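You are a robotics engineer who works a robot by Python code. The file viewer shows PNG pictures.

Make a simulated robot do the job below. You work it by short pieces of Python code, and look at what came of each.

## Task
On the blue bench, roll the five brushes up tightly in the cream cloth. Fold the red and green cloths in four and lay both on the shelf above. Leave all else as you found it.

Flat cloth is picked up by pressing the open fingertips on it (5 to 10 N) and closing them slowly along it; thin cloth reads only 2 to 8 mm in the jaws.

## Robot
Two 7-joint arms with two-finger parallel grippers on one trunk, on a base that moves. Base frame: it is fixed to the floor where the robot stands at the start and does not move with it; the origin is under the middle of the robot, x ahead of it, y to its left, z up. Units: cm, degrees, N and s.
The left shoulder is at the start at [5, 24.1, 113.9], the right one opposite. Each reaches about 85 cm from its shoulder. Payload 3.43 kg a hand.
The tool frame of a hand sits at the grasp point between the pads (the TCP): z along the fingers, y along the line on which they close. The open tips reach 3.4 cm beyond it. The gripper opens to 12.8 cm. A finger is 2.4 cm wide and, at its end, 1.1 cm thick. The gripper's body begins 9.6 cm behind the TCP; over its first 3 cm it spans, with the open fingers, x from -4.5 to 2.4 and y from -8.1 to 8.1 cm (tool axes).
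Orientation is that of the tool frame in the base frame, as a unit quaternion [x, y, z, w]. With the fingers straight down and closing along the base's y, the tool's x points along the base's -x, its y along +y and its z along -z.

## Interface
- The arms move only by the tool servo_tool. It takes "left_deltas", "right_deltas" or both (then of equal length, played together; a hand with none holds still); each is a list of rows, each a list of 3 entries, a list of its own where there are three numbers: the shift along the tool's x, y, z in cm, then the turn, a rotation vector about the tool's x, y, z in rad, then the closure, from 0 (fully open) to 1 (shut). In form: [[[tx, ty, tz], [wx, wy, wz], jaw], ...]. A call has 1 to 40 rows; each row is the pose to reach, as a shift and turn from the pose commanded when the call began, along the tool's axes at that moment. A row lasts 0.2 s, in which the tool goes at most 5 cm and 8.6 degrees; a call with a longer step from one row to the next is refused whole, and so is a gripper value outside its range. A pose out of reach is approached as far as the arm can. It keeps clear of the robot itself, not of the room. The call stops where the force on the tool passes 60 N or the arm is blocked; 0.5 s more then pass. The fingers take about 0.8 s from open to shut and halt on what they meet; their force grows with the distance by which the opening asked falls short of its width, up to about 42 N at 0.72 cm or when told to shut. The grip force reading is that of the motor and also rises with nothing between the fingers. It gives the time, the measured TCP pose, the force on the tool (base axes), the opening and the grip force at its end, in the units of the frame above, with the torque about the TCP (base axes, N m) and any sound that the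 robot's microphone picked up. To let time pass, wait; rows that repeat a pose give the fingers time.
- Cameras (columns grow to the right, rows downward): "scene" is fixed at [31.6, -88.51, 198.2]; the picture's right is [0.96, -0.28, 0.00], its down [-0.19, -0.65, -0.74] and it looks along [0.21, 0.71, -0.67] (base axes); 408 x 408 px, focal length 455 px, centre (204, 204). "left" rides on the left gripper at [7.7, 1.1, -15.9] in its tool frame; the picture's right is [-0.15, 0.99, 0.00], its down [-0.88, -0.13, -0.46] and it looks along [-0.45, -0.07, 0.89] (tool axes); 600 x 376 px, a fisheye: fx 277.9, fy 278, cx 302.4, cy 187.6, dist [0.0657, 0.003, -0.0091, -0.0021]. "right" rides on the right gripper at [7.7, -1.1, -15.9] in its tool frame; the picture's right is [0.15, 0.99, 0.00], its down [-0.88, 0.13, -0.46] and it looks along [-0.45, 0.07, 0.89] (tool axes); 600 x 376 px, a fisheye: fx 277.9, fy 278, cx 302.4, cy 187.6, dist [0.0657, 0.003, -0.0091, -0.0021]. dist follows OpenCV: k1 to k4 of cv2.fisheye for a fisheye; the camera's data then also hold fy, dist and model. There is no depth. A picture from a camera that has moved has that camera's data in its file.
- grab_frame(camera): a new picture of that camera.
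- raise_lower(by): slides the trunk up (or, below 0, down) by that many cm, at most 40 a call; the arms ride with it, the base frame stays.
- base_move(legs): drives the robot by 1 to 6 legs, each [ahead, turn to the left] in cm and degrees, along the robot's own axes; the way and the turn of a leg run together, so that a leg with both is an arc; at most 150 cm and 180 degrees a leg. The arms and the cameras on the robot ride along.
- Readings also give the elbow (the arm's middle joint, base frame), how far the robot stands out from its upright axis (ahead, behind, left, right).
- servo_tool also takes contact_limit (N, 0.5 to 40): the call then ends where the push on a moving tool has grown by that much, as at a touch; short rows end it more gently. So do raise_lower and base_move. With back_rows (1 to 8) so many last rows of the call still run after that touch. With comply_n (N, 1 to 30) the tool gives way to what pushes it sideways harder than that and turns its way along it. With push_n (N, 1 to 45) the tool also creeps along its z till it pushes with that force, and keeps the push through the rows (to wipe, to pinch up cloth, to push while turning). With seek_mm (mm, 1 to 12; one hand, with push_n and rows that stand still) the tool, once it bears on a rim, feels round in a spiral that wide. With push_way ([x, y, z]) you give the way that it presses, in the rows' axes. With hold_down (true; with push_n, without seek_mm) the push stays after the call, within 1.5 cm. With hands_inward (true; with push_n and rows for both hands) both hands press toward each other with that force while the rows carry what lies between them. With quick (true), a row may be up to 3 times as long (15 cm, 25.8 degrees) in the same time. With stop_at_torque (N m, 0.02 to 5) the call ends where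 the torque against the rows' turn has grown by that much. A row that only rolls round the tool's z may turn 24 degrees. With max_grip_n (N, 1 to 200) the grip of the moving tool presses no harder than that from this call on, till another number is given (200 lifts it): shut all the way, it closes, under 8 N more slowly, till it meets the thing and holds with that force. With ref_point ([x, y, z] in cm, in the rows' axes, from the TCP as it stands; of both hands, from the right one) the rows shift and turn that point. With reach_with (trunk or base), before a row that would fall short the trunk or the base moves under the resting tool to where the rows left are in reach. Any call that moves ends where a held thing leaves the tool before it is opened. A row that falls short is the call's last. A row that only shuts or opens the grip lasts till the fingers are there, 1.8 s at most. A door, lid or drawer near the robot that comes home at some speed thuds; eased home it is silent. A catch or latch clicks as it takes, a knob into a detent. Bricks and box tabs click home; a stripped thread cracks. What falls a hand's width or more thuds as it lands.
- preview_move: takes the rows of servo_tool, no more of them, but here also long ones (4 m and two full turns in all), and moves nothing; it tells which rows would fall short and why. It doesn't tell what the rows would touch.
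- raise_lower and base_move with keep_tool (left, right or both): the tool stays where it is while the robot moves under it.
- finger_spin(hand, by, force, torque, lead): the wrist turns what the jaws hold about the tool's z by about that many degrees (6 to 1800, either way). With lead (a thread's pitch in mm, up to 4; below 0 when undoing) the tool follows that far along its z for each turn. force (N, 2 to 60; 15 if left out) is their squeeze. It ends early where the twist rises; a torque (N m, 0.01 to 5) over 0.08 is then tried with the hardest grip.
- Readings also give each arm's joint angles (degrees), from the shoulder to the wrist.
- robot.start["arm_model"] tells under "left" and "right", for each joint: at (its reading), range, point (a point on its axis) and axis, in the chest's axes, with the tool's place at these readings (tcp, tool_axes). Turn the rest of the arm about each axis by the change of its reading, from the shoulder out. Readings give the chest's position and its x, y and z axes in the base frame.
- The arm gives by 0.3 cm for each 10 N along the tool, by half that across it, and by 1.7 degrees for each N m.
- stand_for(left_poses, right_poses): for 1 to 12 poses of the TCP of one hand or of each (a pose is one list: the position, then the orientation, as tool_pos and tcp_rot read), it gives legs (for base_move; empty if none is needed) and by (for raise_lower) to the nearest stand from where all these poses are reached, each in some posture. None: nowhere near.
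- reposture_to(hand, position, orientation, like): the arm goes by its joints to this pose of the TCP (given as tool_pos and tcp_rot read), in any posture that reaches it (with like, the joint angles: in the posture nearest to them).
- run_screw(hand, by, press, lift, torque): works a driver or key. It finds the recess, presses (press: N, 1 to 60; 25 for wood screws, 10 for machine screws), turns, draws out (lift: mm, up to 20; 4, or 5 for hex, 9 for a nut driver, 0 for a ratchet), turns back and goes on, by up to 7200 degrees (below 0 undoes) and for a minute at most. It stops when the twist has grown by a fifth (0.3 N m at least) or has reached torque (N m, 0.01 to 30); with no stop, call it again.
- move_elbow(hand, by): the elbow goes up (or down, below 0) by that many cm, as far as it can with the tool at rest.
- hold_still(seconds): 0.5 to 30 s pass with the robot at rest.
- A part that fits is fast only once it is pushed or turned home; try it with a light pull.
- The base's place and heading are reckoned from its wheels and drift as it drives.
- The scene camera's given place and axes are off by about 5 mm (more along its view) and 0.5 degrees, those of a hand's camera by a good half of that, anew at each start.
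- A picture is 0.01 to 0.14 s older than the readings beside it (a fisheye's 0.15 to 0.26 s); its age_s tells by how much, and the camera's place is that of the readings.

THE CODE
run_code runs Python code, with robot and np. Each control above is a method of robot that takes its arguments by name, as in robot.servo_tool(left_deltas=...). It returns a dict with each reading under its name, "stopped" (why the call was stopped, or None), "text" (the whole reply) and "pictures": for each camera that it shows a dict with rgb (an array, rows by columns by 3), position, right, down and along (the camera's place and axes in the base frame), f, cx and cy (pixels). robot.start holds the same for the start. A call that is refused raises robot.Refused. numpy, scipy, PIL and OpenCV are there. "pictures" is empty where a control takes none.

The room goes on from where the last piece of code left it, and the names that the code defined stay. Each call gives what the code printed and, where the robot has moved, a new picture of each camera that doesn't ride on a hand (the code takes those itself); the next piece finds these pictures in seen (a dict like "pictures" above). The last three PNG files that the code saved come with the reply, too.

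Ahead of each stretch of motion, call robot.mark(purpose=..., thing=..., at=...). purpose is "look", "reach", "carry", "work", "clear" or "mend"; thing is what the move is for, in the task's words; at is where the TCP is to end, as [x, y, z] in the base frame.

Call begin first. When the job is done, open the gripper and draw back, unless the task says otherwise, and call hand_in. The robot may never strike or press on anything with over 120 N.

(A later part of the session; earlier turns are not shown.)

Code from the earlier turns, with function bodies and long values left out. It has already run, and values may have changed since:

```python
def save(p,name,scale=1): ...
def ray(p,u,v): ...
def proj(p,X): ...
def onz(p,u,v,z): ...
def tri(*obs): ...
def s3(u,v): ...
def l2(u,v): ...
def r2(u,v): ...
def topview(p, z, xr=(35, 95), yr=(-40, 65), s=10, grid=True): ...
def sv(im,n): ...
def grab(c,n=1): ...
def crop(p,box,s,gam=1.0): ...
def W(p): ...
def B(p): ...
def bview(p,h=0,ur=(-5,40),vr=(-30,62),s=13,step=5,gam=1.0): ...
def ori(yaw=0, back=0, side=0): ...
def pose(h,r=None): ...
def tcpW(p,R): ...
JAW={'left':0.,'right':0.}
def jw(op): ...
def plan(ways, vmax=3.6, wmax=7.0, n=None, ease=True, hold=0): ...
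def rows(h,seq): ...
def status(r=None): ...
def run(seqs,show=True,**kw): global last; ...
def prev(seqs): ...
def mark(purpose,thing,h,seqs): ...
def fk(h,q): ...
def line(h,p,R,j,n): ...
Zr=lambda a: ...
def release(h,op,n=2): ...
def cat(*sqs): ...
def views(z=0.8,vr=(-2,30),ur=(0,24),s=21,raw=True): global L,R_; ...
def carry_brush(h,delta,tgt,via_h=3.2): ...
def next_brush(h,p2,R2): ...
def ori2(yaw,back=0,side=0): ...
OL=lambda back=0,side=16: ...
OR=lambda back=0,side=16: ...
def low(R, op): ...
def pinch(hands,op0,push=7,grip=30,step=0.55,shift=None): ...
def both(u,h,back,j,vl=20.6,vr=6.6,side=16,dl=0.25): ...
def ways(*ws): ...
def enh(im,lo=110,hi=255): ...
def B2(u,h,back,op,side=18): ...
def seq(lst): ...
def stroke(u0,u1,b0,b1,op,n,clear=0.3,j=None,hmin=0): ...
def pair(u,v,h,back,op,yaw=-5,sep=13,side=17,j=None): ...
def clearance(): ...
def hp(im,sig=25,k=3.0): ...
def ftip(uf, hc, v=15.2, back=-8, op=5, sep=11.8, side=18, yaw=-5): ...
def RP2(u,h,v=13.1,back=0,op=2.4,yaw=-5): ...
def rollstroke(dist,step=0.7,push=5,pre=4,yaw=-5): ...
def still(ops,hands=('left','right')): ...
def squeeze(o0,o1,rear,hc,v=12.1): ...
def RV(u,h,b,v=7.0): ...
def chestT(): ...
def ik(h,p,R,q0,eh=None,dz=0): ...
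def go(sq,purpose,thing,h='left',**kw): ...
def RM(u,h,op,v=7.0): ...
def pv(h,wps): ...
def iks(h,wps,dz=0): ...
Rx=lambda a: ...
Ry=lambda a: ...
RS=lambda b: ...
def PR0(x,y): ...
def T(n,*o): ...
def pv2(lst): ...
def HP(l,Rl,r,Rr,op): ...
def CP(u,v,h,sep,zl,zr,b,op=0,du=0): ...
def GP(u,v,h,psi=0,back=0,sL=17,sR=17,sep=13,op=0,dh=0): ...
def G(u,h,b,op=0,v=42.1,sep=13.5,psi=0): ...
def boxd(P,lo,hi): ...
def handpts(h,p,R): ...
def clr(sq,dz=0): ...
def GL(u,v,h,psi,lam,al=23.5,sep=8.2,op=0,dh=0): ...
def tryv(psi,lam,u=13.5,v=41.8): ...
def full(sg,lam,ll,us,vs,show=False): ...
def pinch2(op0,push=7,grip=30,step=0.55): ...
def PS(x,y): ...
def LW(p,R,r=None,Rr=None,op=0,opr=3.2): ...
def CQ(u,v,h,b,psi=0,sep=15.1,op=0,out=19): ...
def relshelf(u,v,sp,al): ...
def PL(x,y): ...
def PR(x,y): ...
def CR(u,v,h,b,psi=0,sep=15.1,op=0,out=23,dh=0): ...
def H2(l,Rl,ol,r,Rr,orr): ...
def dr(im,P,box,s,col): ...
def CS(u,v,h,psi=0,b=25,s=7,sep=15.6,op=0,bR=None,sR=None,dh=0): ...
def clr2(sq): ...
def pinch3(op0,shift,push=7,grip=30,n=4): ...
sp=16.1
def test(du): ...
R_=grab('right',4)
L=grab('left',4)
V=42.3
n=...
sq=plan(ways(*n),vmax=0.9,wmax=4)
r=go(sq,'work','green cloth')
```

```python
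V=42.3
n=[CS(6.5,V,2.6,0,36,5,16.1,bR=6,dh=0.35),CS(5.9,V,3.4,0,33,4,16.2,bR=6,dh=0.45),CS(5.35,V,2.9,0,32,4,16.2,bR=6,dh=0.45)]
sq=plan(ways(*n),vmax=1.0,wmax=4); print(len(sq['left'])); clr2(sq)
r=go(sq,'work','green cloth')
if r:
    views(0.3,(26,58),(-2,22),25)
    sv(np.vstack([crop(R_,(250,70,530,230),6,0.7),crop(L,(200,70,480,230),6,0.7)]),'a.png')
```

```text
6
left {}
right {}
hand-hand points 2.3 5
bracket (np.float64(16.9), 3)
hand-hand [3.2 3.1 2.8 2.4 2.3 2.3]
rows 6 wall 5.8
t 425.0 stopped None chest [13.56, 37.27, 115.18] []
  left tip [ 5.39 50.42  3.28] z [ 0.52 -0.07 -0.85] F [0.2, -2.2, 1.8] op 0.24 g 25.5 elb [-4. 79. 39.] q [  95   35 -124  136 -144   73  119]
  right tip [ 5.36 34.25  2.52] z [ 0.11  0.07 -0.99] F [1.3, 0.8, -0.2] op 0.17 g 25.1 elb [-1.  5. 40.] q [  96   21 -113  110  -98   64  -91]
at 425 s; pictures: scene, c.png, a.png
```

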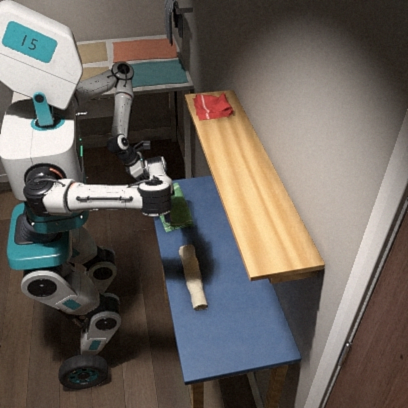

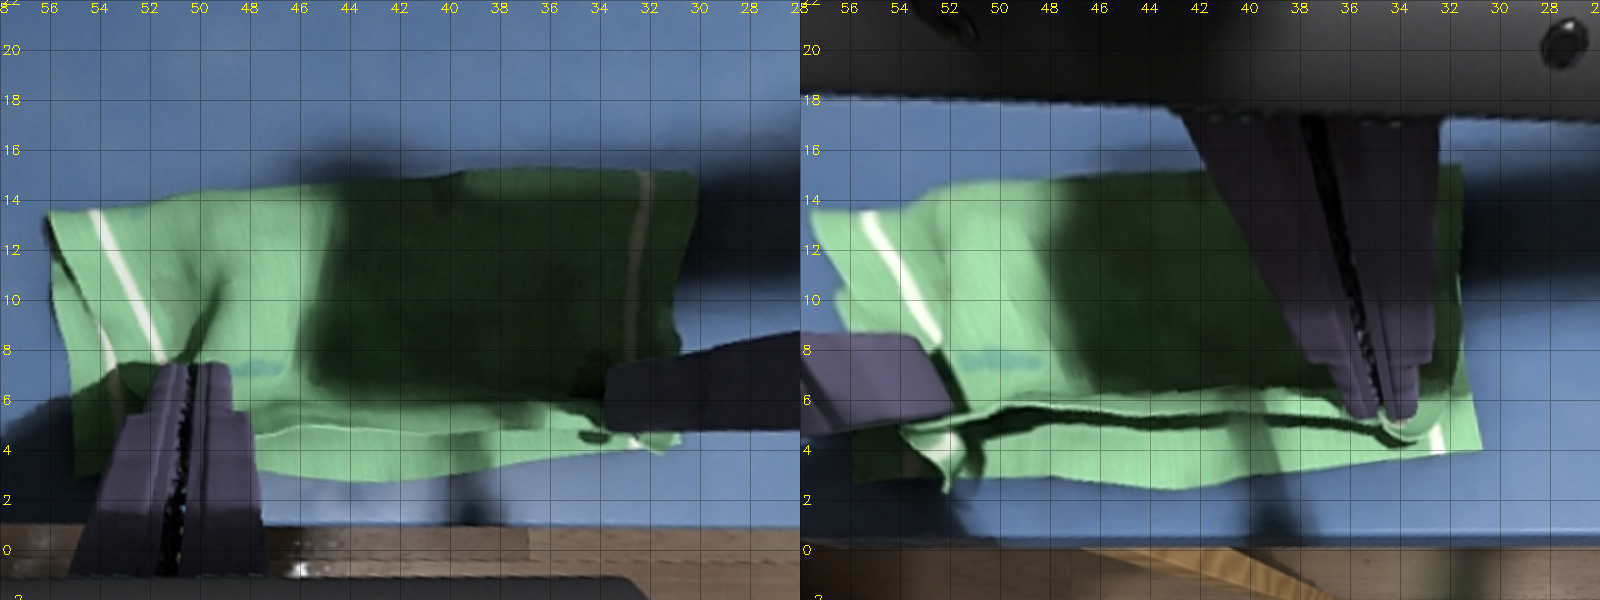

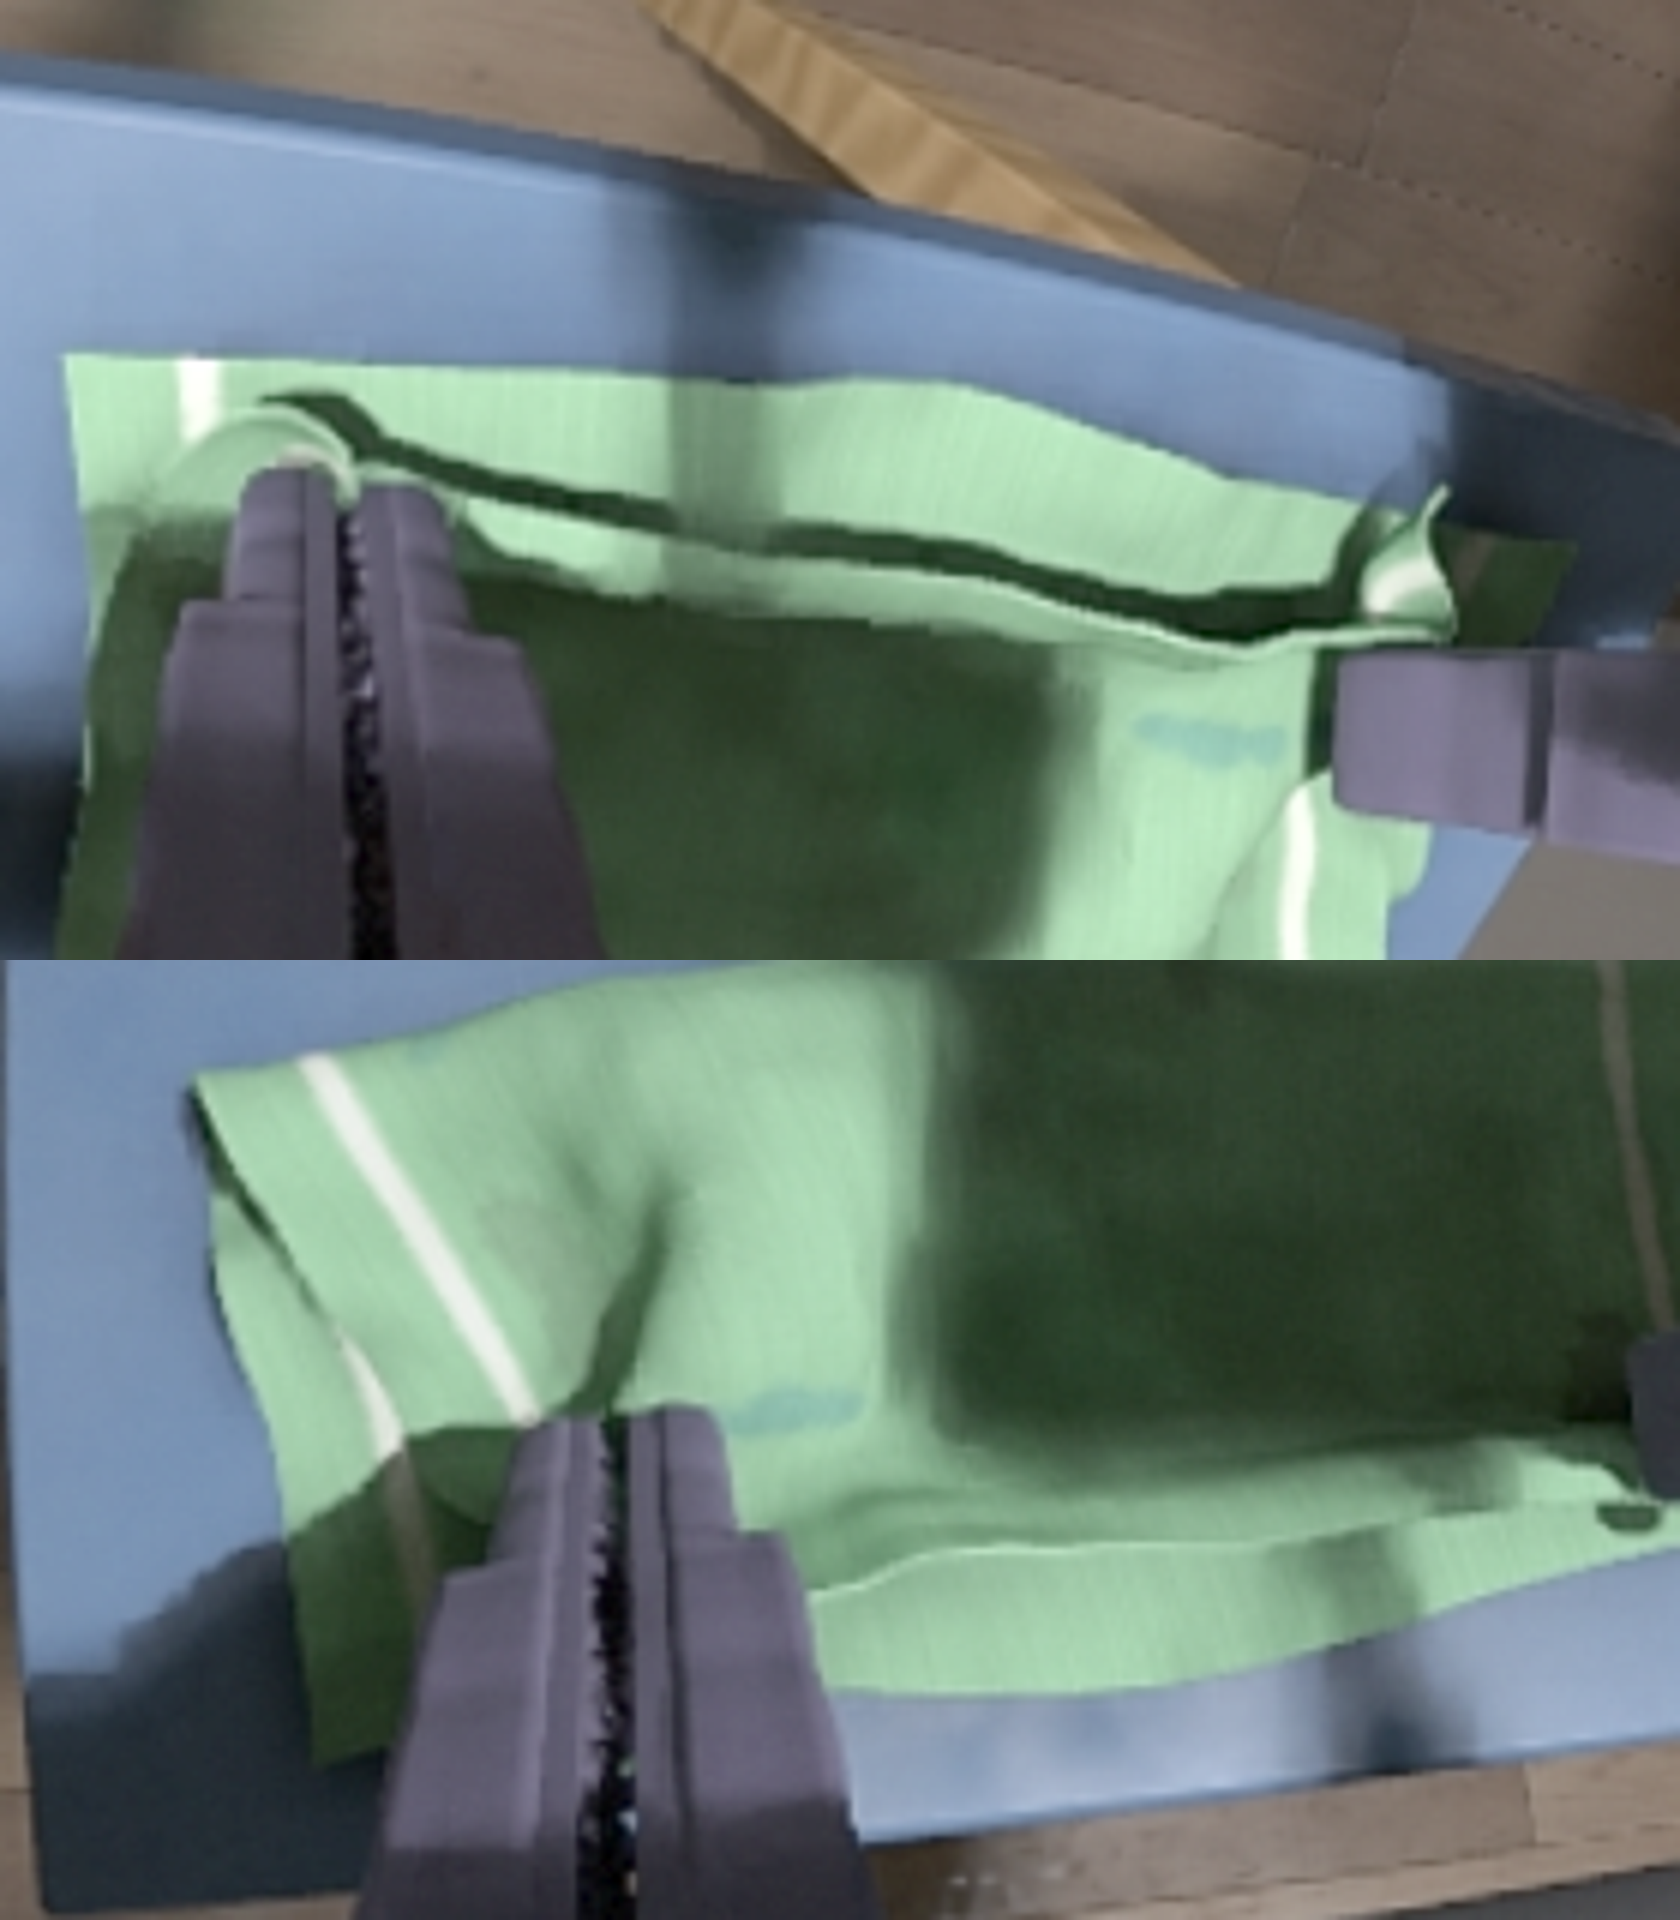

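```python
n=[CS(5.5,V,2.2,0,33,4,16.1,bR=6,dh=0.45),CS(5.65,V-0.1,1.55,0,34,4,15.9,bR=6,dh=0.45)]
sq=plan(ways(*n),vmax=0.7,wmax=4); print(len(sq['left']))
r=go(sq,'work','green cloth')
if r:
    views(0.4,(26,58),(-2,22),25)
    sv(np.vstack([crop(R_,(250,70,530,230),6,0.7),crop(L,(200,70,480,230),6,0.7)]),'a.png')
```

```text
5
rows 5 wall 6.0
t 426.4 stopped None chest [13.55, 37.26, 115.08] []
  left tip [ 5.67 50.2   2.07] z [ 0.56 -0.07 -0.83] F [0.1, -2.3, 1.4] op 0.24 g 25.9 elb [-3. 78. 38.] q [  92   34 -126  135 -150   74  122]
  right tip [ 5.63 34.19  1.03] z [ 0.1   0.07 -0.99] F [0.3, 0.4, 0.7] op 0.17 g 25.0 elb [-0.  5. 39.] q [  94   21 -114  108  -99   64  -92]
at 426 s; pictures: scene, c.png, a.png
```

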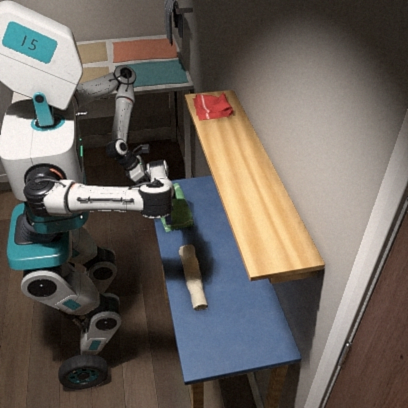

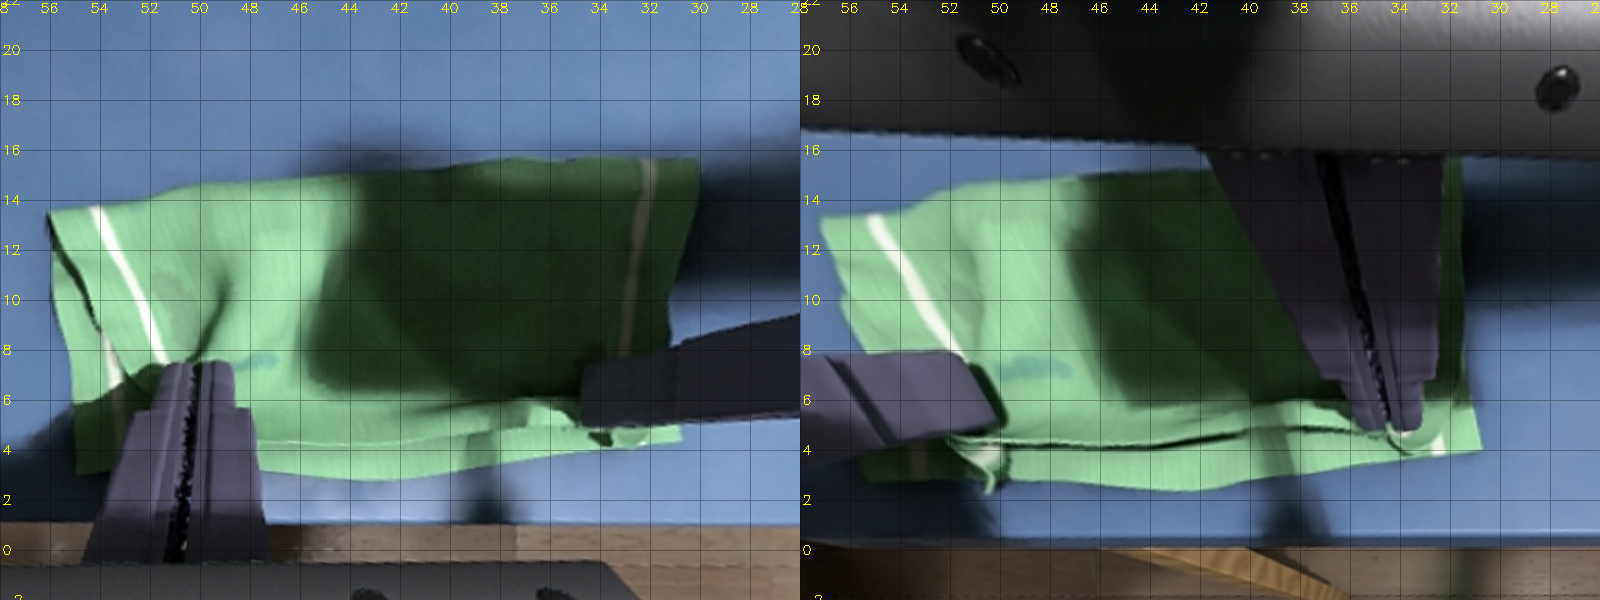

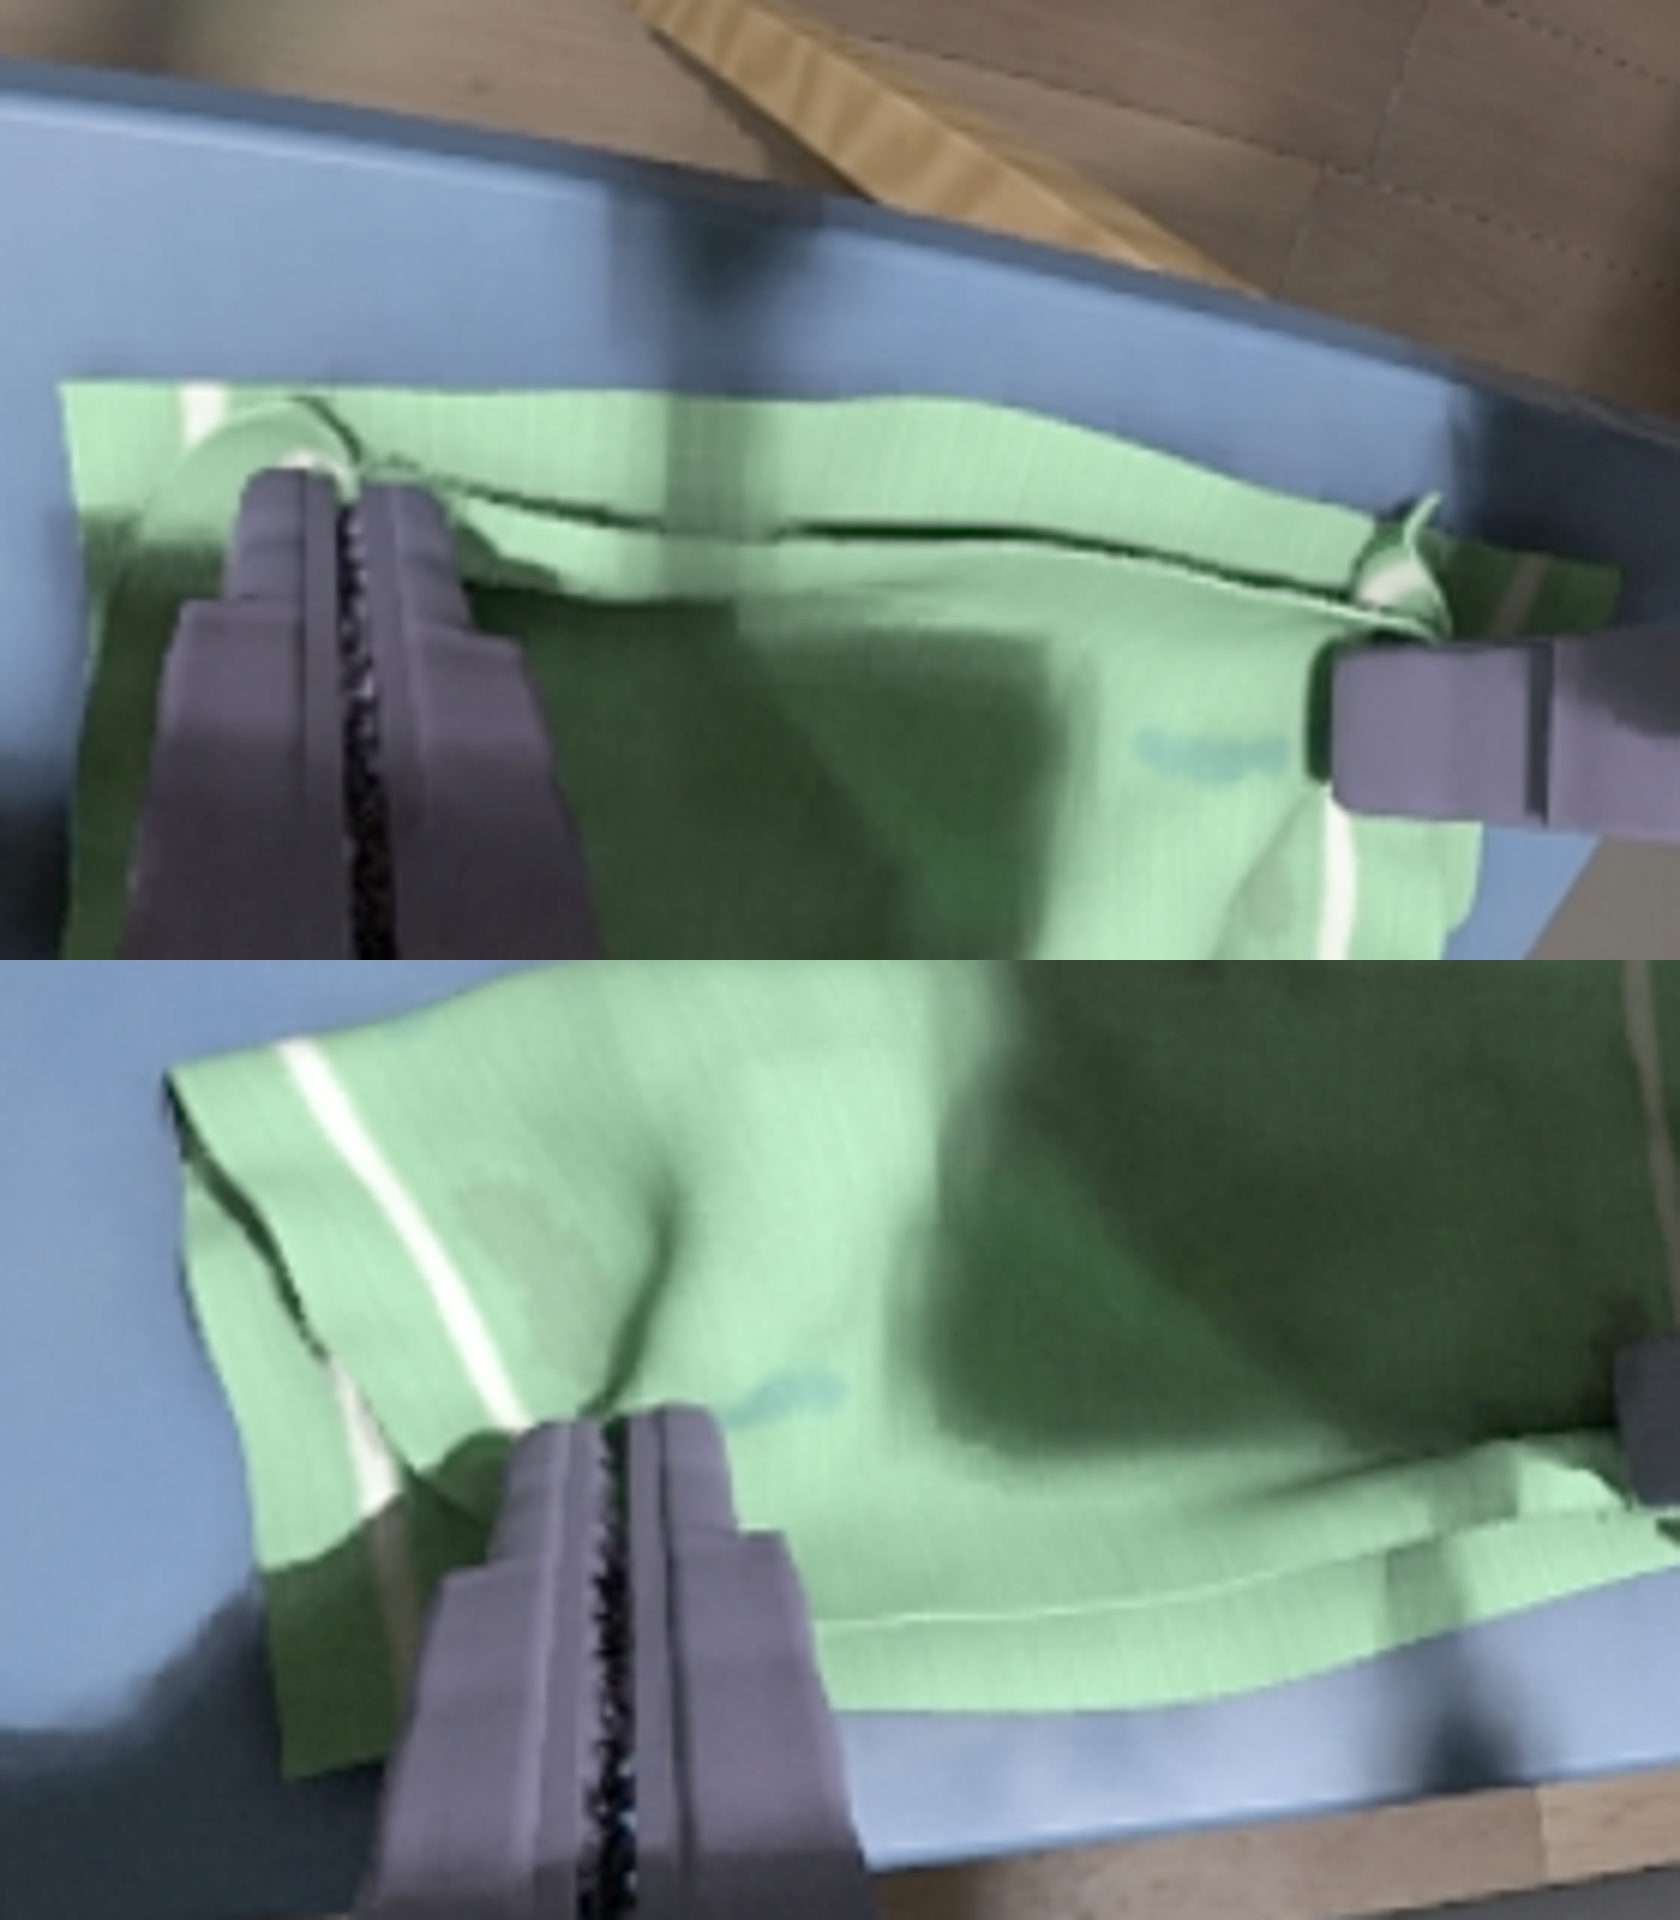

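```python
V=42.2; c=8.7; vv=41.6; PS=93
rel=[CS(5.65,V,1.55,0,34,4,16.9,1.0,bR=6,dh=0.45),CS(5.65,V,1.6,0,34,4,19.0,3.0,bR=6,dh=0.45),CS(5.7,V,3.2,0,35,4,19.3,3.3,bR=6,dh=0.4)]
ap=[H2((5.0,50.5,5.2),ori(184,42,3),3.4,(9.0,33.8,5.2),ori(1,5,-4),3.4),
    H2((4.2,46,4.8),ori(183,48,1),3.4,(12.5,38,5.2),ori(2,5,-2),3.4),
    GL(c,vv,3.3,PS,27,21.5,9.2,3.4,0.2)]
b=[GL(c,vv,0.9,PS,27,21.5,9.1,3.4,0.3),GL(c+0.2,vv,6,90,28,21.8,9.0),GL(c+0.4,vv-1,12,78,30,21.8,9.0),GL(9.5,37.5,17,50,29,21.8,9.0),GL(9.0,34,23,20,27,21.8,9),GL(7.6,32,33,0,28,21.8,8.8),GL(9.5,30.5,41,0,28,21.8,9.2),GL(13,30.5,44.4,0,26,21.8,9.2),GL(29,30.5,42,0,26,21.8,9.2)]
print(pv2(rel+ap+b)); clr2(seq(rel+ap+b))
```

```text
every row is in reach
left {('body', 'wall'): (np.float64(2.6), 14)}
right {('body', 'shelf'): (np.float64(1.8), 10), ('body', 'wall'): (np.float64(2.6), 14), ('wrist', 'shelf'): (np.float64(1.6), 8), ('fore', 'shelf'): (np.float64(1.8), 8)}
hand-hand points 3.1 0
bracket (np.float64(11.8), 14)
hand-hand [3.1 5.1 5.4 7.6 5.8 3.8 3.7 3.9 3.8 4.2 3.6 3.3 3.7 3.7 3.7]
at 426 s; pictures: scene
```

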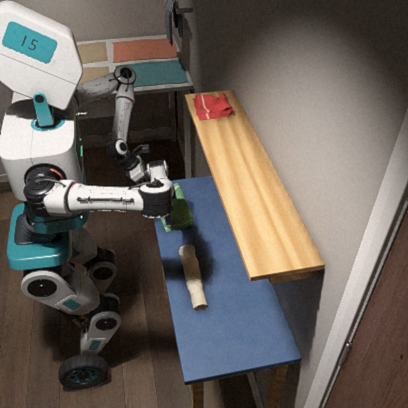

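```python
s1=seq([CS(5.65,V,1.55,0,34,4,16.5,0.7,bR=6,dh=0.45),CS(5.65,V,1.55,0,34,4,17.3,1.4,bR=6,dh=0.45),CS(5.65,V,1.55,0,34,4,18.2,2.2,bR=6,dh=0.45),CS(5.65,V,1.6,0,34,4,19.0,3.0,bR=6,dh=0.45),CS(5.65,V,1.9,0,34,4,19.3,3.3,bR=6,dh=0.45),CS(5.7,V,3.0,0,35,4,19.3,3.4,bR=6,dh=0.4)])
def cont(s1,lst,**kw):
    # plan on from the end of s1
    global pose
    op=pose; J=dict(JAW)
    pose=lambda h,r=None:(s1[h][-1][0],s1[h][-1][1])
    for h in s1: JAW[h]=s1[h][-1][2]
    try: s2=plan(ways(*lst),**kw)
    finally: pose=op; JAW.update(J)
    return {h:s1[h]+s2[h] for h in s1}
sq=cont(s1,ap,vmax=2.2,wmax=6); print(len(sq['left'])); clr2(sq)
r=go(sq,'reach','green cloth')
if r:
    views(0.3,(26,58),(-2,22),25)
    S=grab('scene',4); sv(crop(S,(130,150,250,250),7,0.65),'b.png')
```

```text
15
left {}
right {('wrist', 'shelf'): (np.float64(3.3), 11), ('fore', 'shelf'): (np.float64(3.3), 11)}
hand-hand points 2.7 0
bracket (np.float64(15.2), 14)
hand-hand [2.7 3.4 4.3 5.1 5.3 5.4 5.5 6.  7.5 8.3 7.5 4.5 3.8 3.8 3.8]
rows 15 wall 6.1
t 429.7 stopped None chest [13.56, 37.26, 115.21] []
  left tip [ 4.06 41.33  3.52] z [ 0.75  0.02 -0.66] F [-0.4, -1.8, -0.3] op 3.25 g 0.1 elb [ 1. 62. 34.] q [  85    2 -125  127 -151  102  140]
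  right tip [13.3  41.84  3.08] z [ 0.09 -0.01 -1.  ] F [0.6, 0.5, 0.8] op 3.36 g 0.0 elb [ 1. 15. 39.] q [  93    1 -109   77  -88   71 -107]
at 430 s; pictures: scene, a.png, c.png, b.png
```

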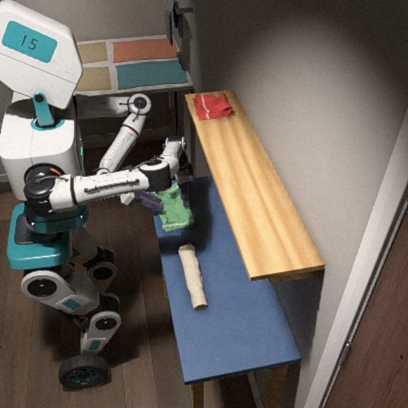

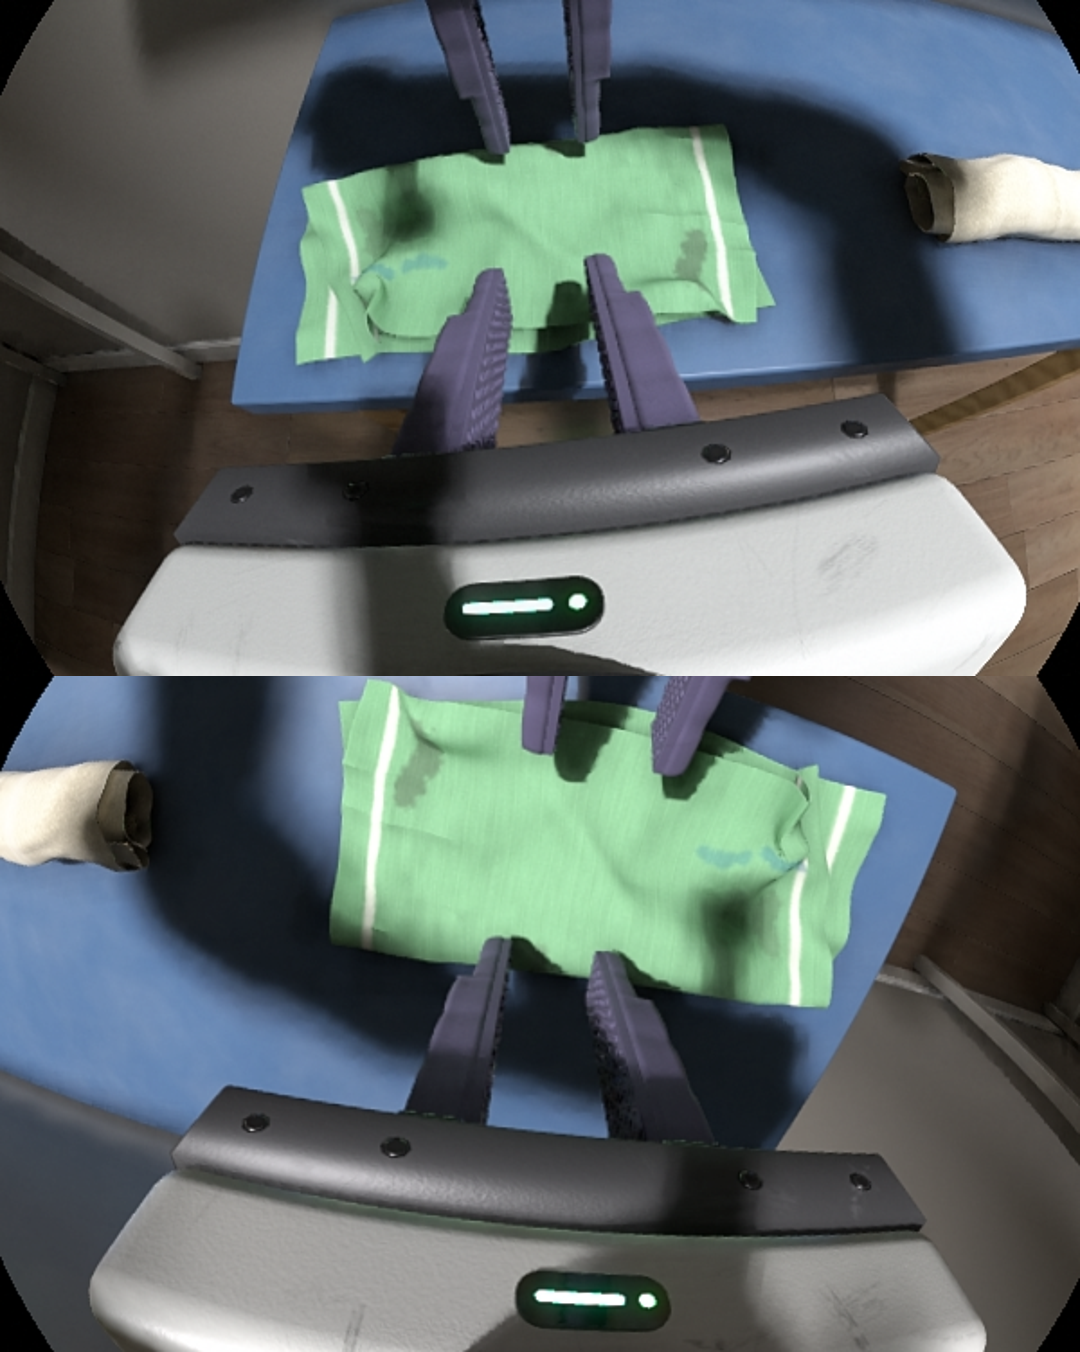

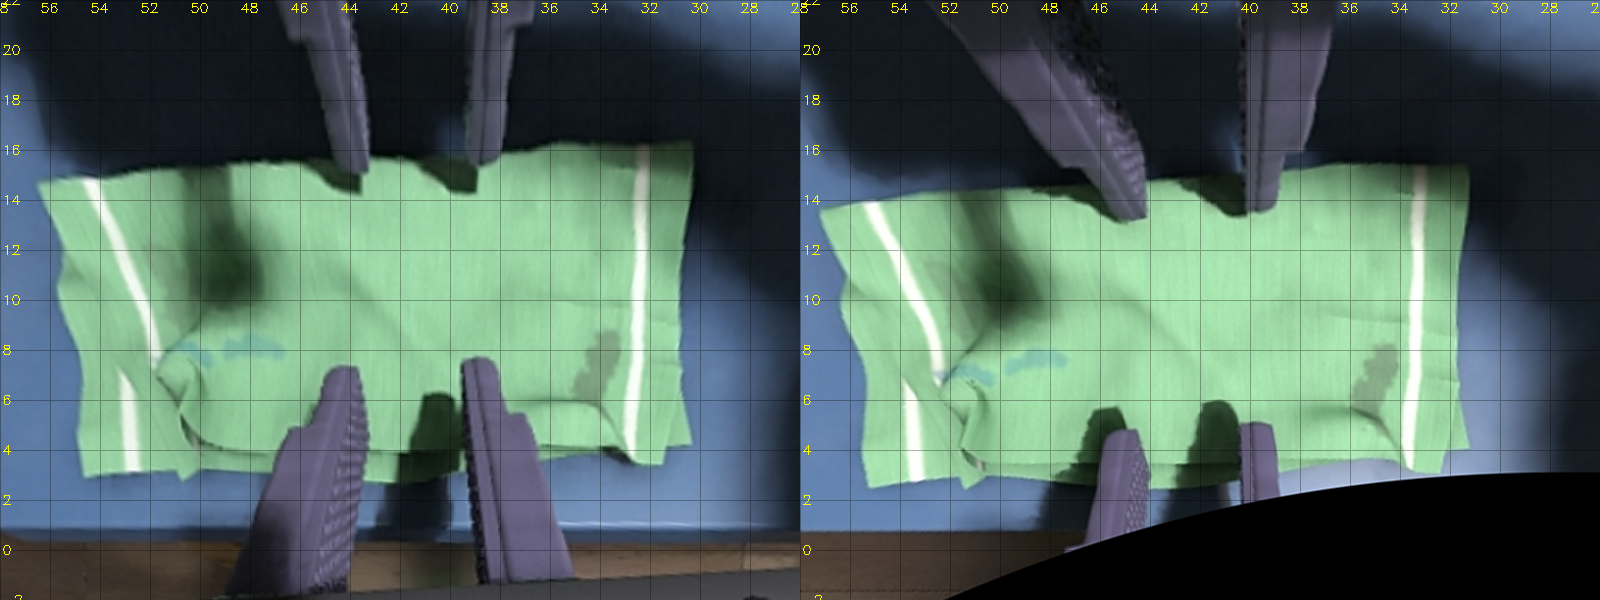

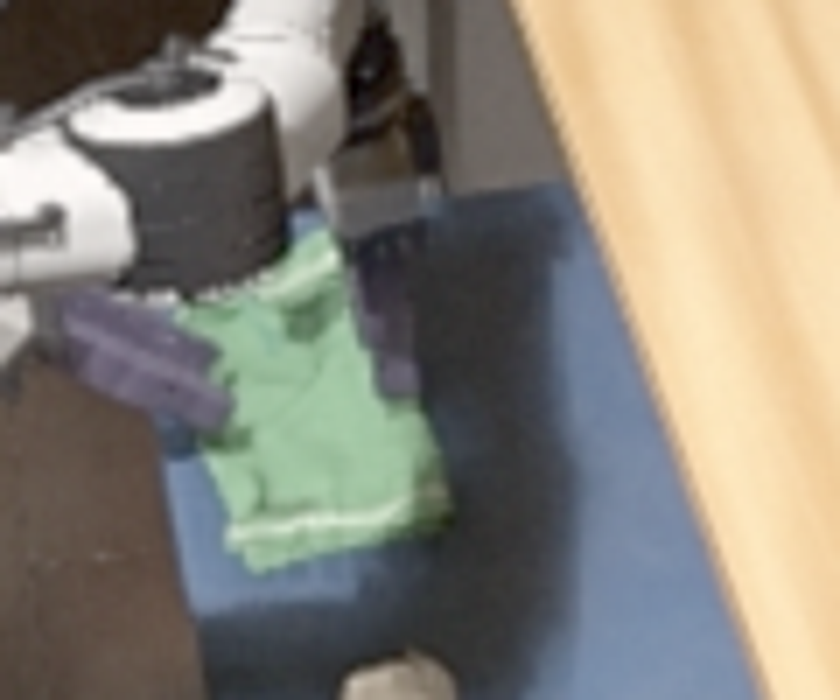

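```python
PS=93.6
g=GL(8.35,41.75,0.85,PS,27,21.5,8.97,3.4,0.31)
print(g['left'][0],g['right'][0])
sq=plan(ways(GL(8.45,41.7,1.9,PS,27,21.5,9.05,3.4,0.28),g),vmax=1.0,wmax=5)
r=go(sq,'reach','green cloth')
if r:
    views(0.3,(30,54),(-1,19),32)
```

```text
[ 3.87 41.47  1.16] [12.83 42.03  0.54]
rows 5 wall 3.1
t 431.1 stopped None chest [13.55, 37.27, 115.21] []
  left tip [ 3.89 41.47  1.16] z [ 0.75  0.02 -0.67] F [-0.3, -2.4, 1.6] op 3.25 g 0.2 elb [ 0. 62. 33.] q [  82    2 -127  125 -153  101  141]
  right tip [12.84 42.04  0.56] z [ 0.1  -0.03 -0.99] F [0.7, 0.5, 0.8] op 3.36 g 0.1 elb [ 1. 16. 38.] q [  90    0 -111   76  -90   70 -107]
at 431 s; pictures: scene, a.png, c.png
```

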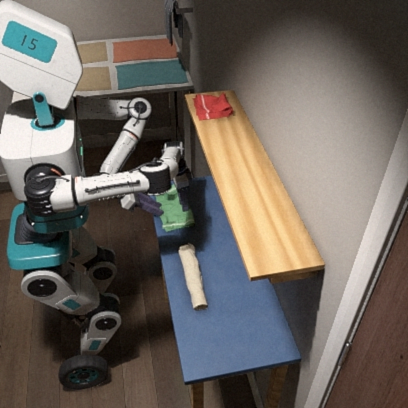

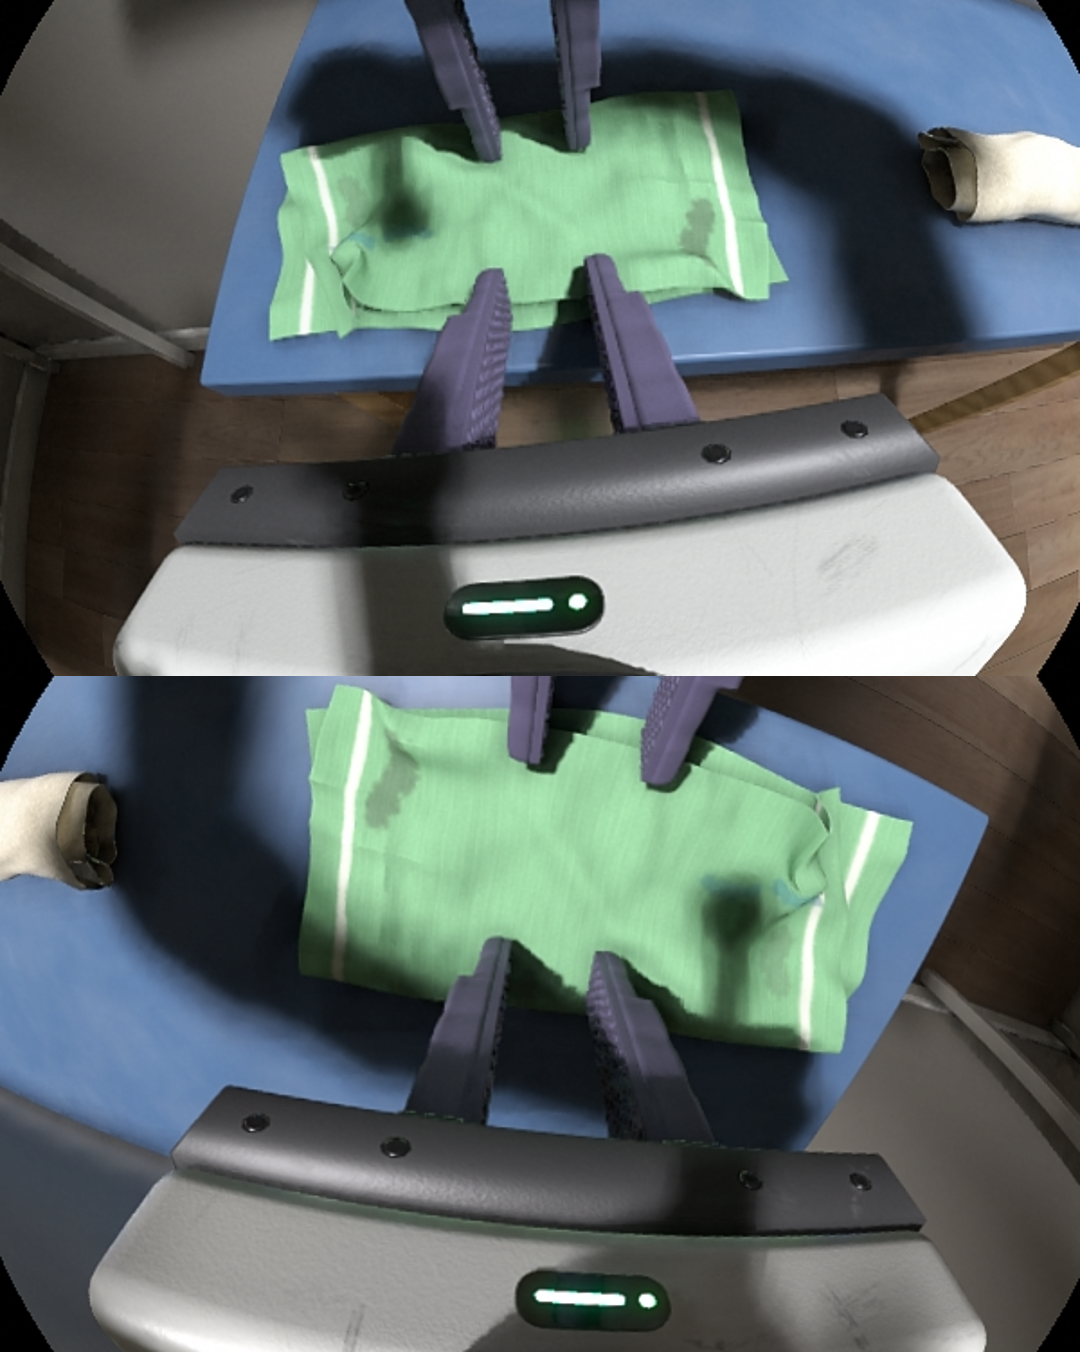

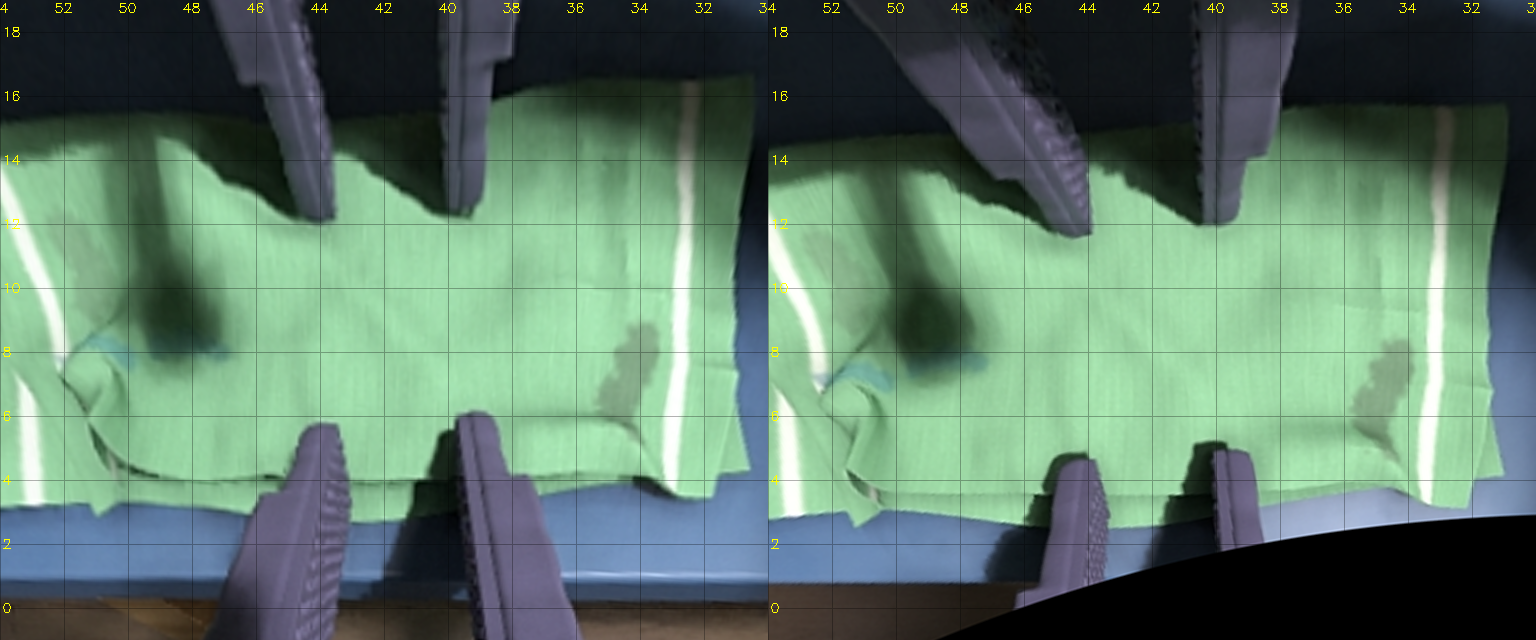

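```python
robot.mark(purpose='work',thing='green cloth',at=[round(float(x),1) for x in tcpW(*pose('left'))])
pinch2(3.4)
views(0.6,(28,56),(-1,19),28)
```

```text
way [-0.36  0.    0.93] [array([-0.74, -0.03,  0.67]), array([0.1 , 0.03, 0.99])]
rows 9 wall 11.3
t 434.6 stopped None chest [13.46, 37.28, 115.22] []
  left tip [ 4.12 41.52  1.06] z [ 0.75  0.03 -0.66] F [-1.9, -1.5, 7.0] op 0.0 g 18.8 elb [ 0. 62. 33.] q [  82    2 -128  124 -154  101  140]
  right tip [13.14 42.15  0.3 ] z [ 0.1  -0.02 -1.  ] F [-0.5, 1.8, 6.7] op 0.0 g 25.5 elb [ 1. 16. 37.] q [  90    0 -111   74  -90   69 -108]
at 435 s; pictures: scene, a.png, c.png
```

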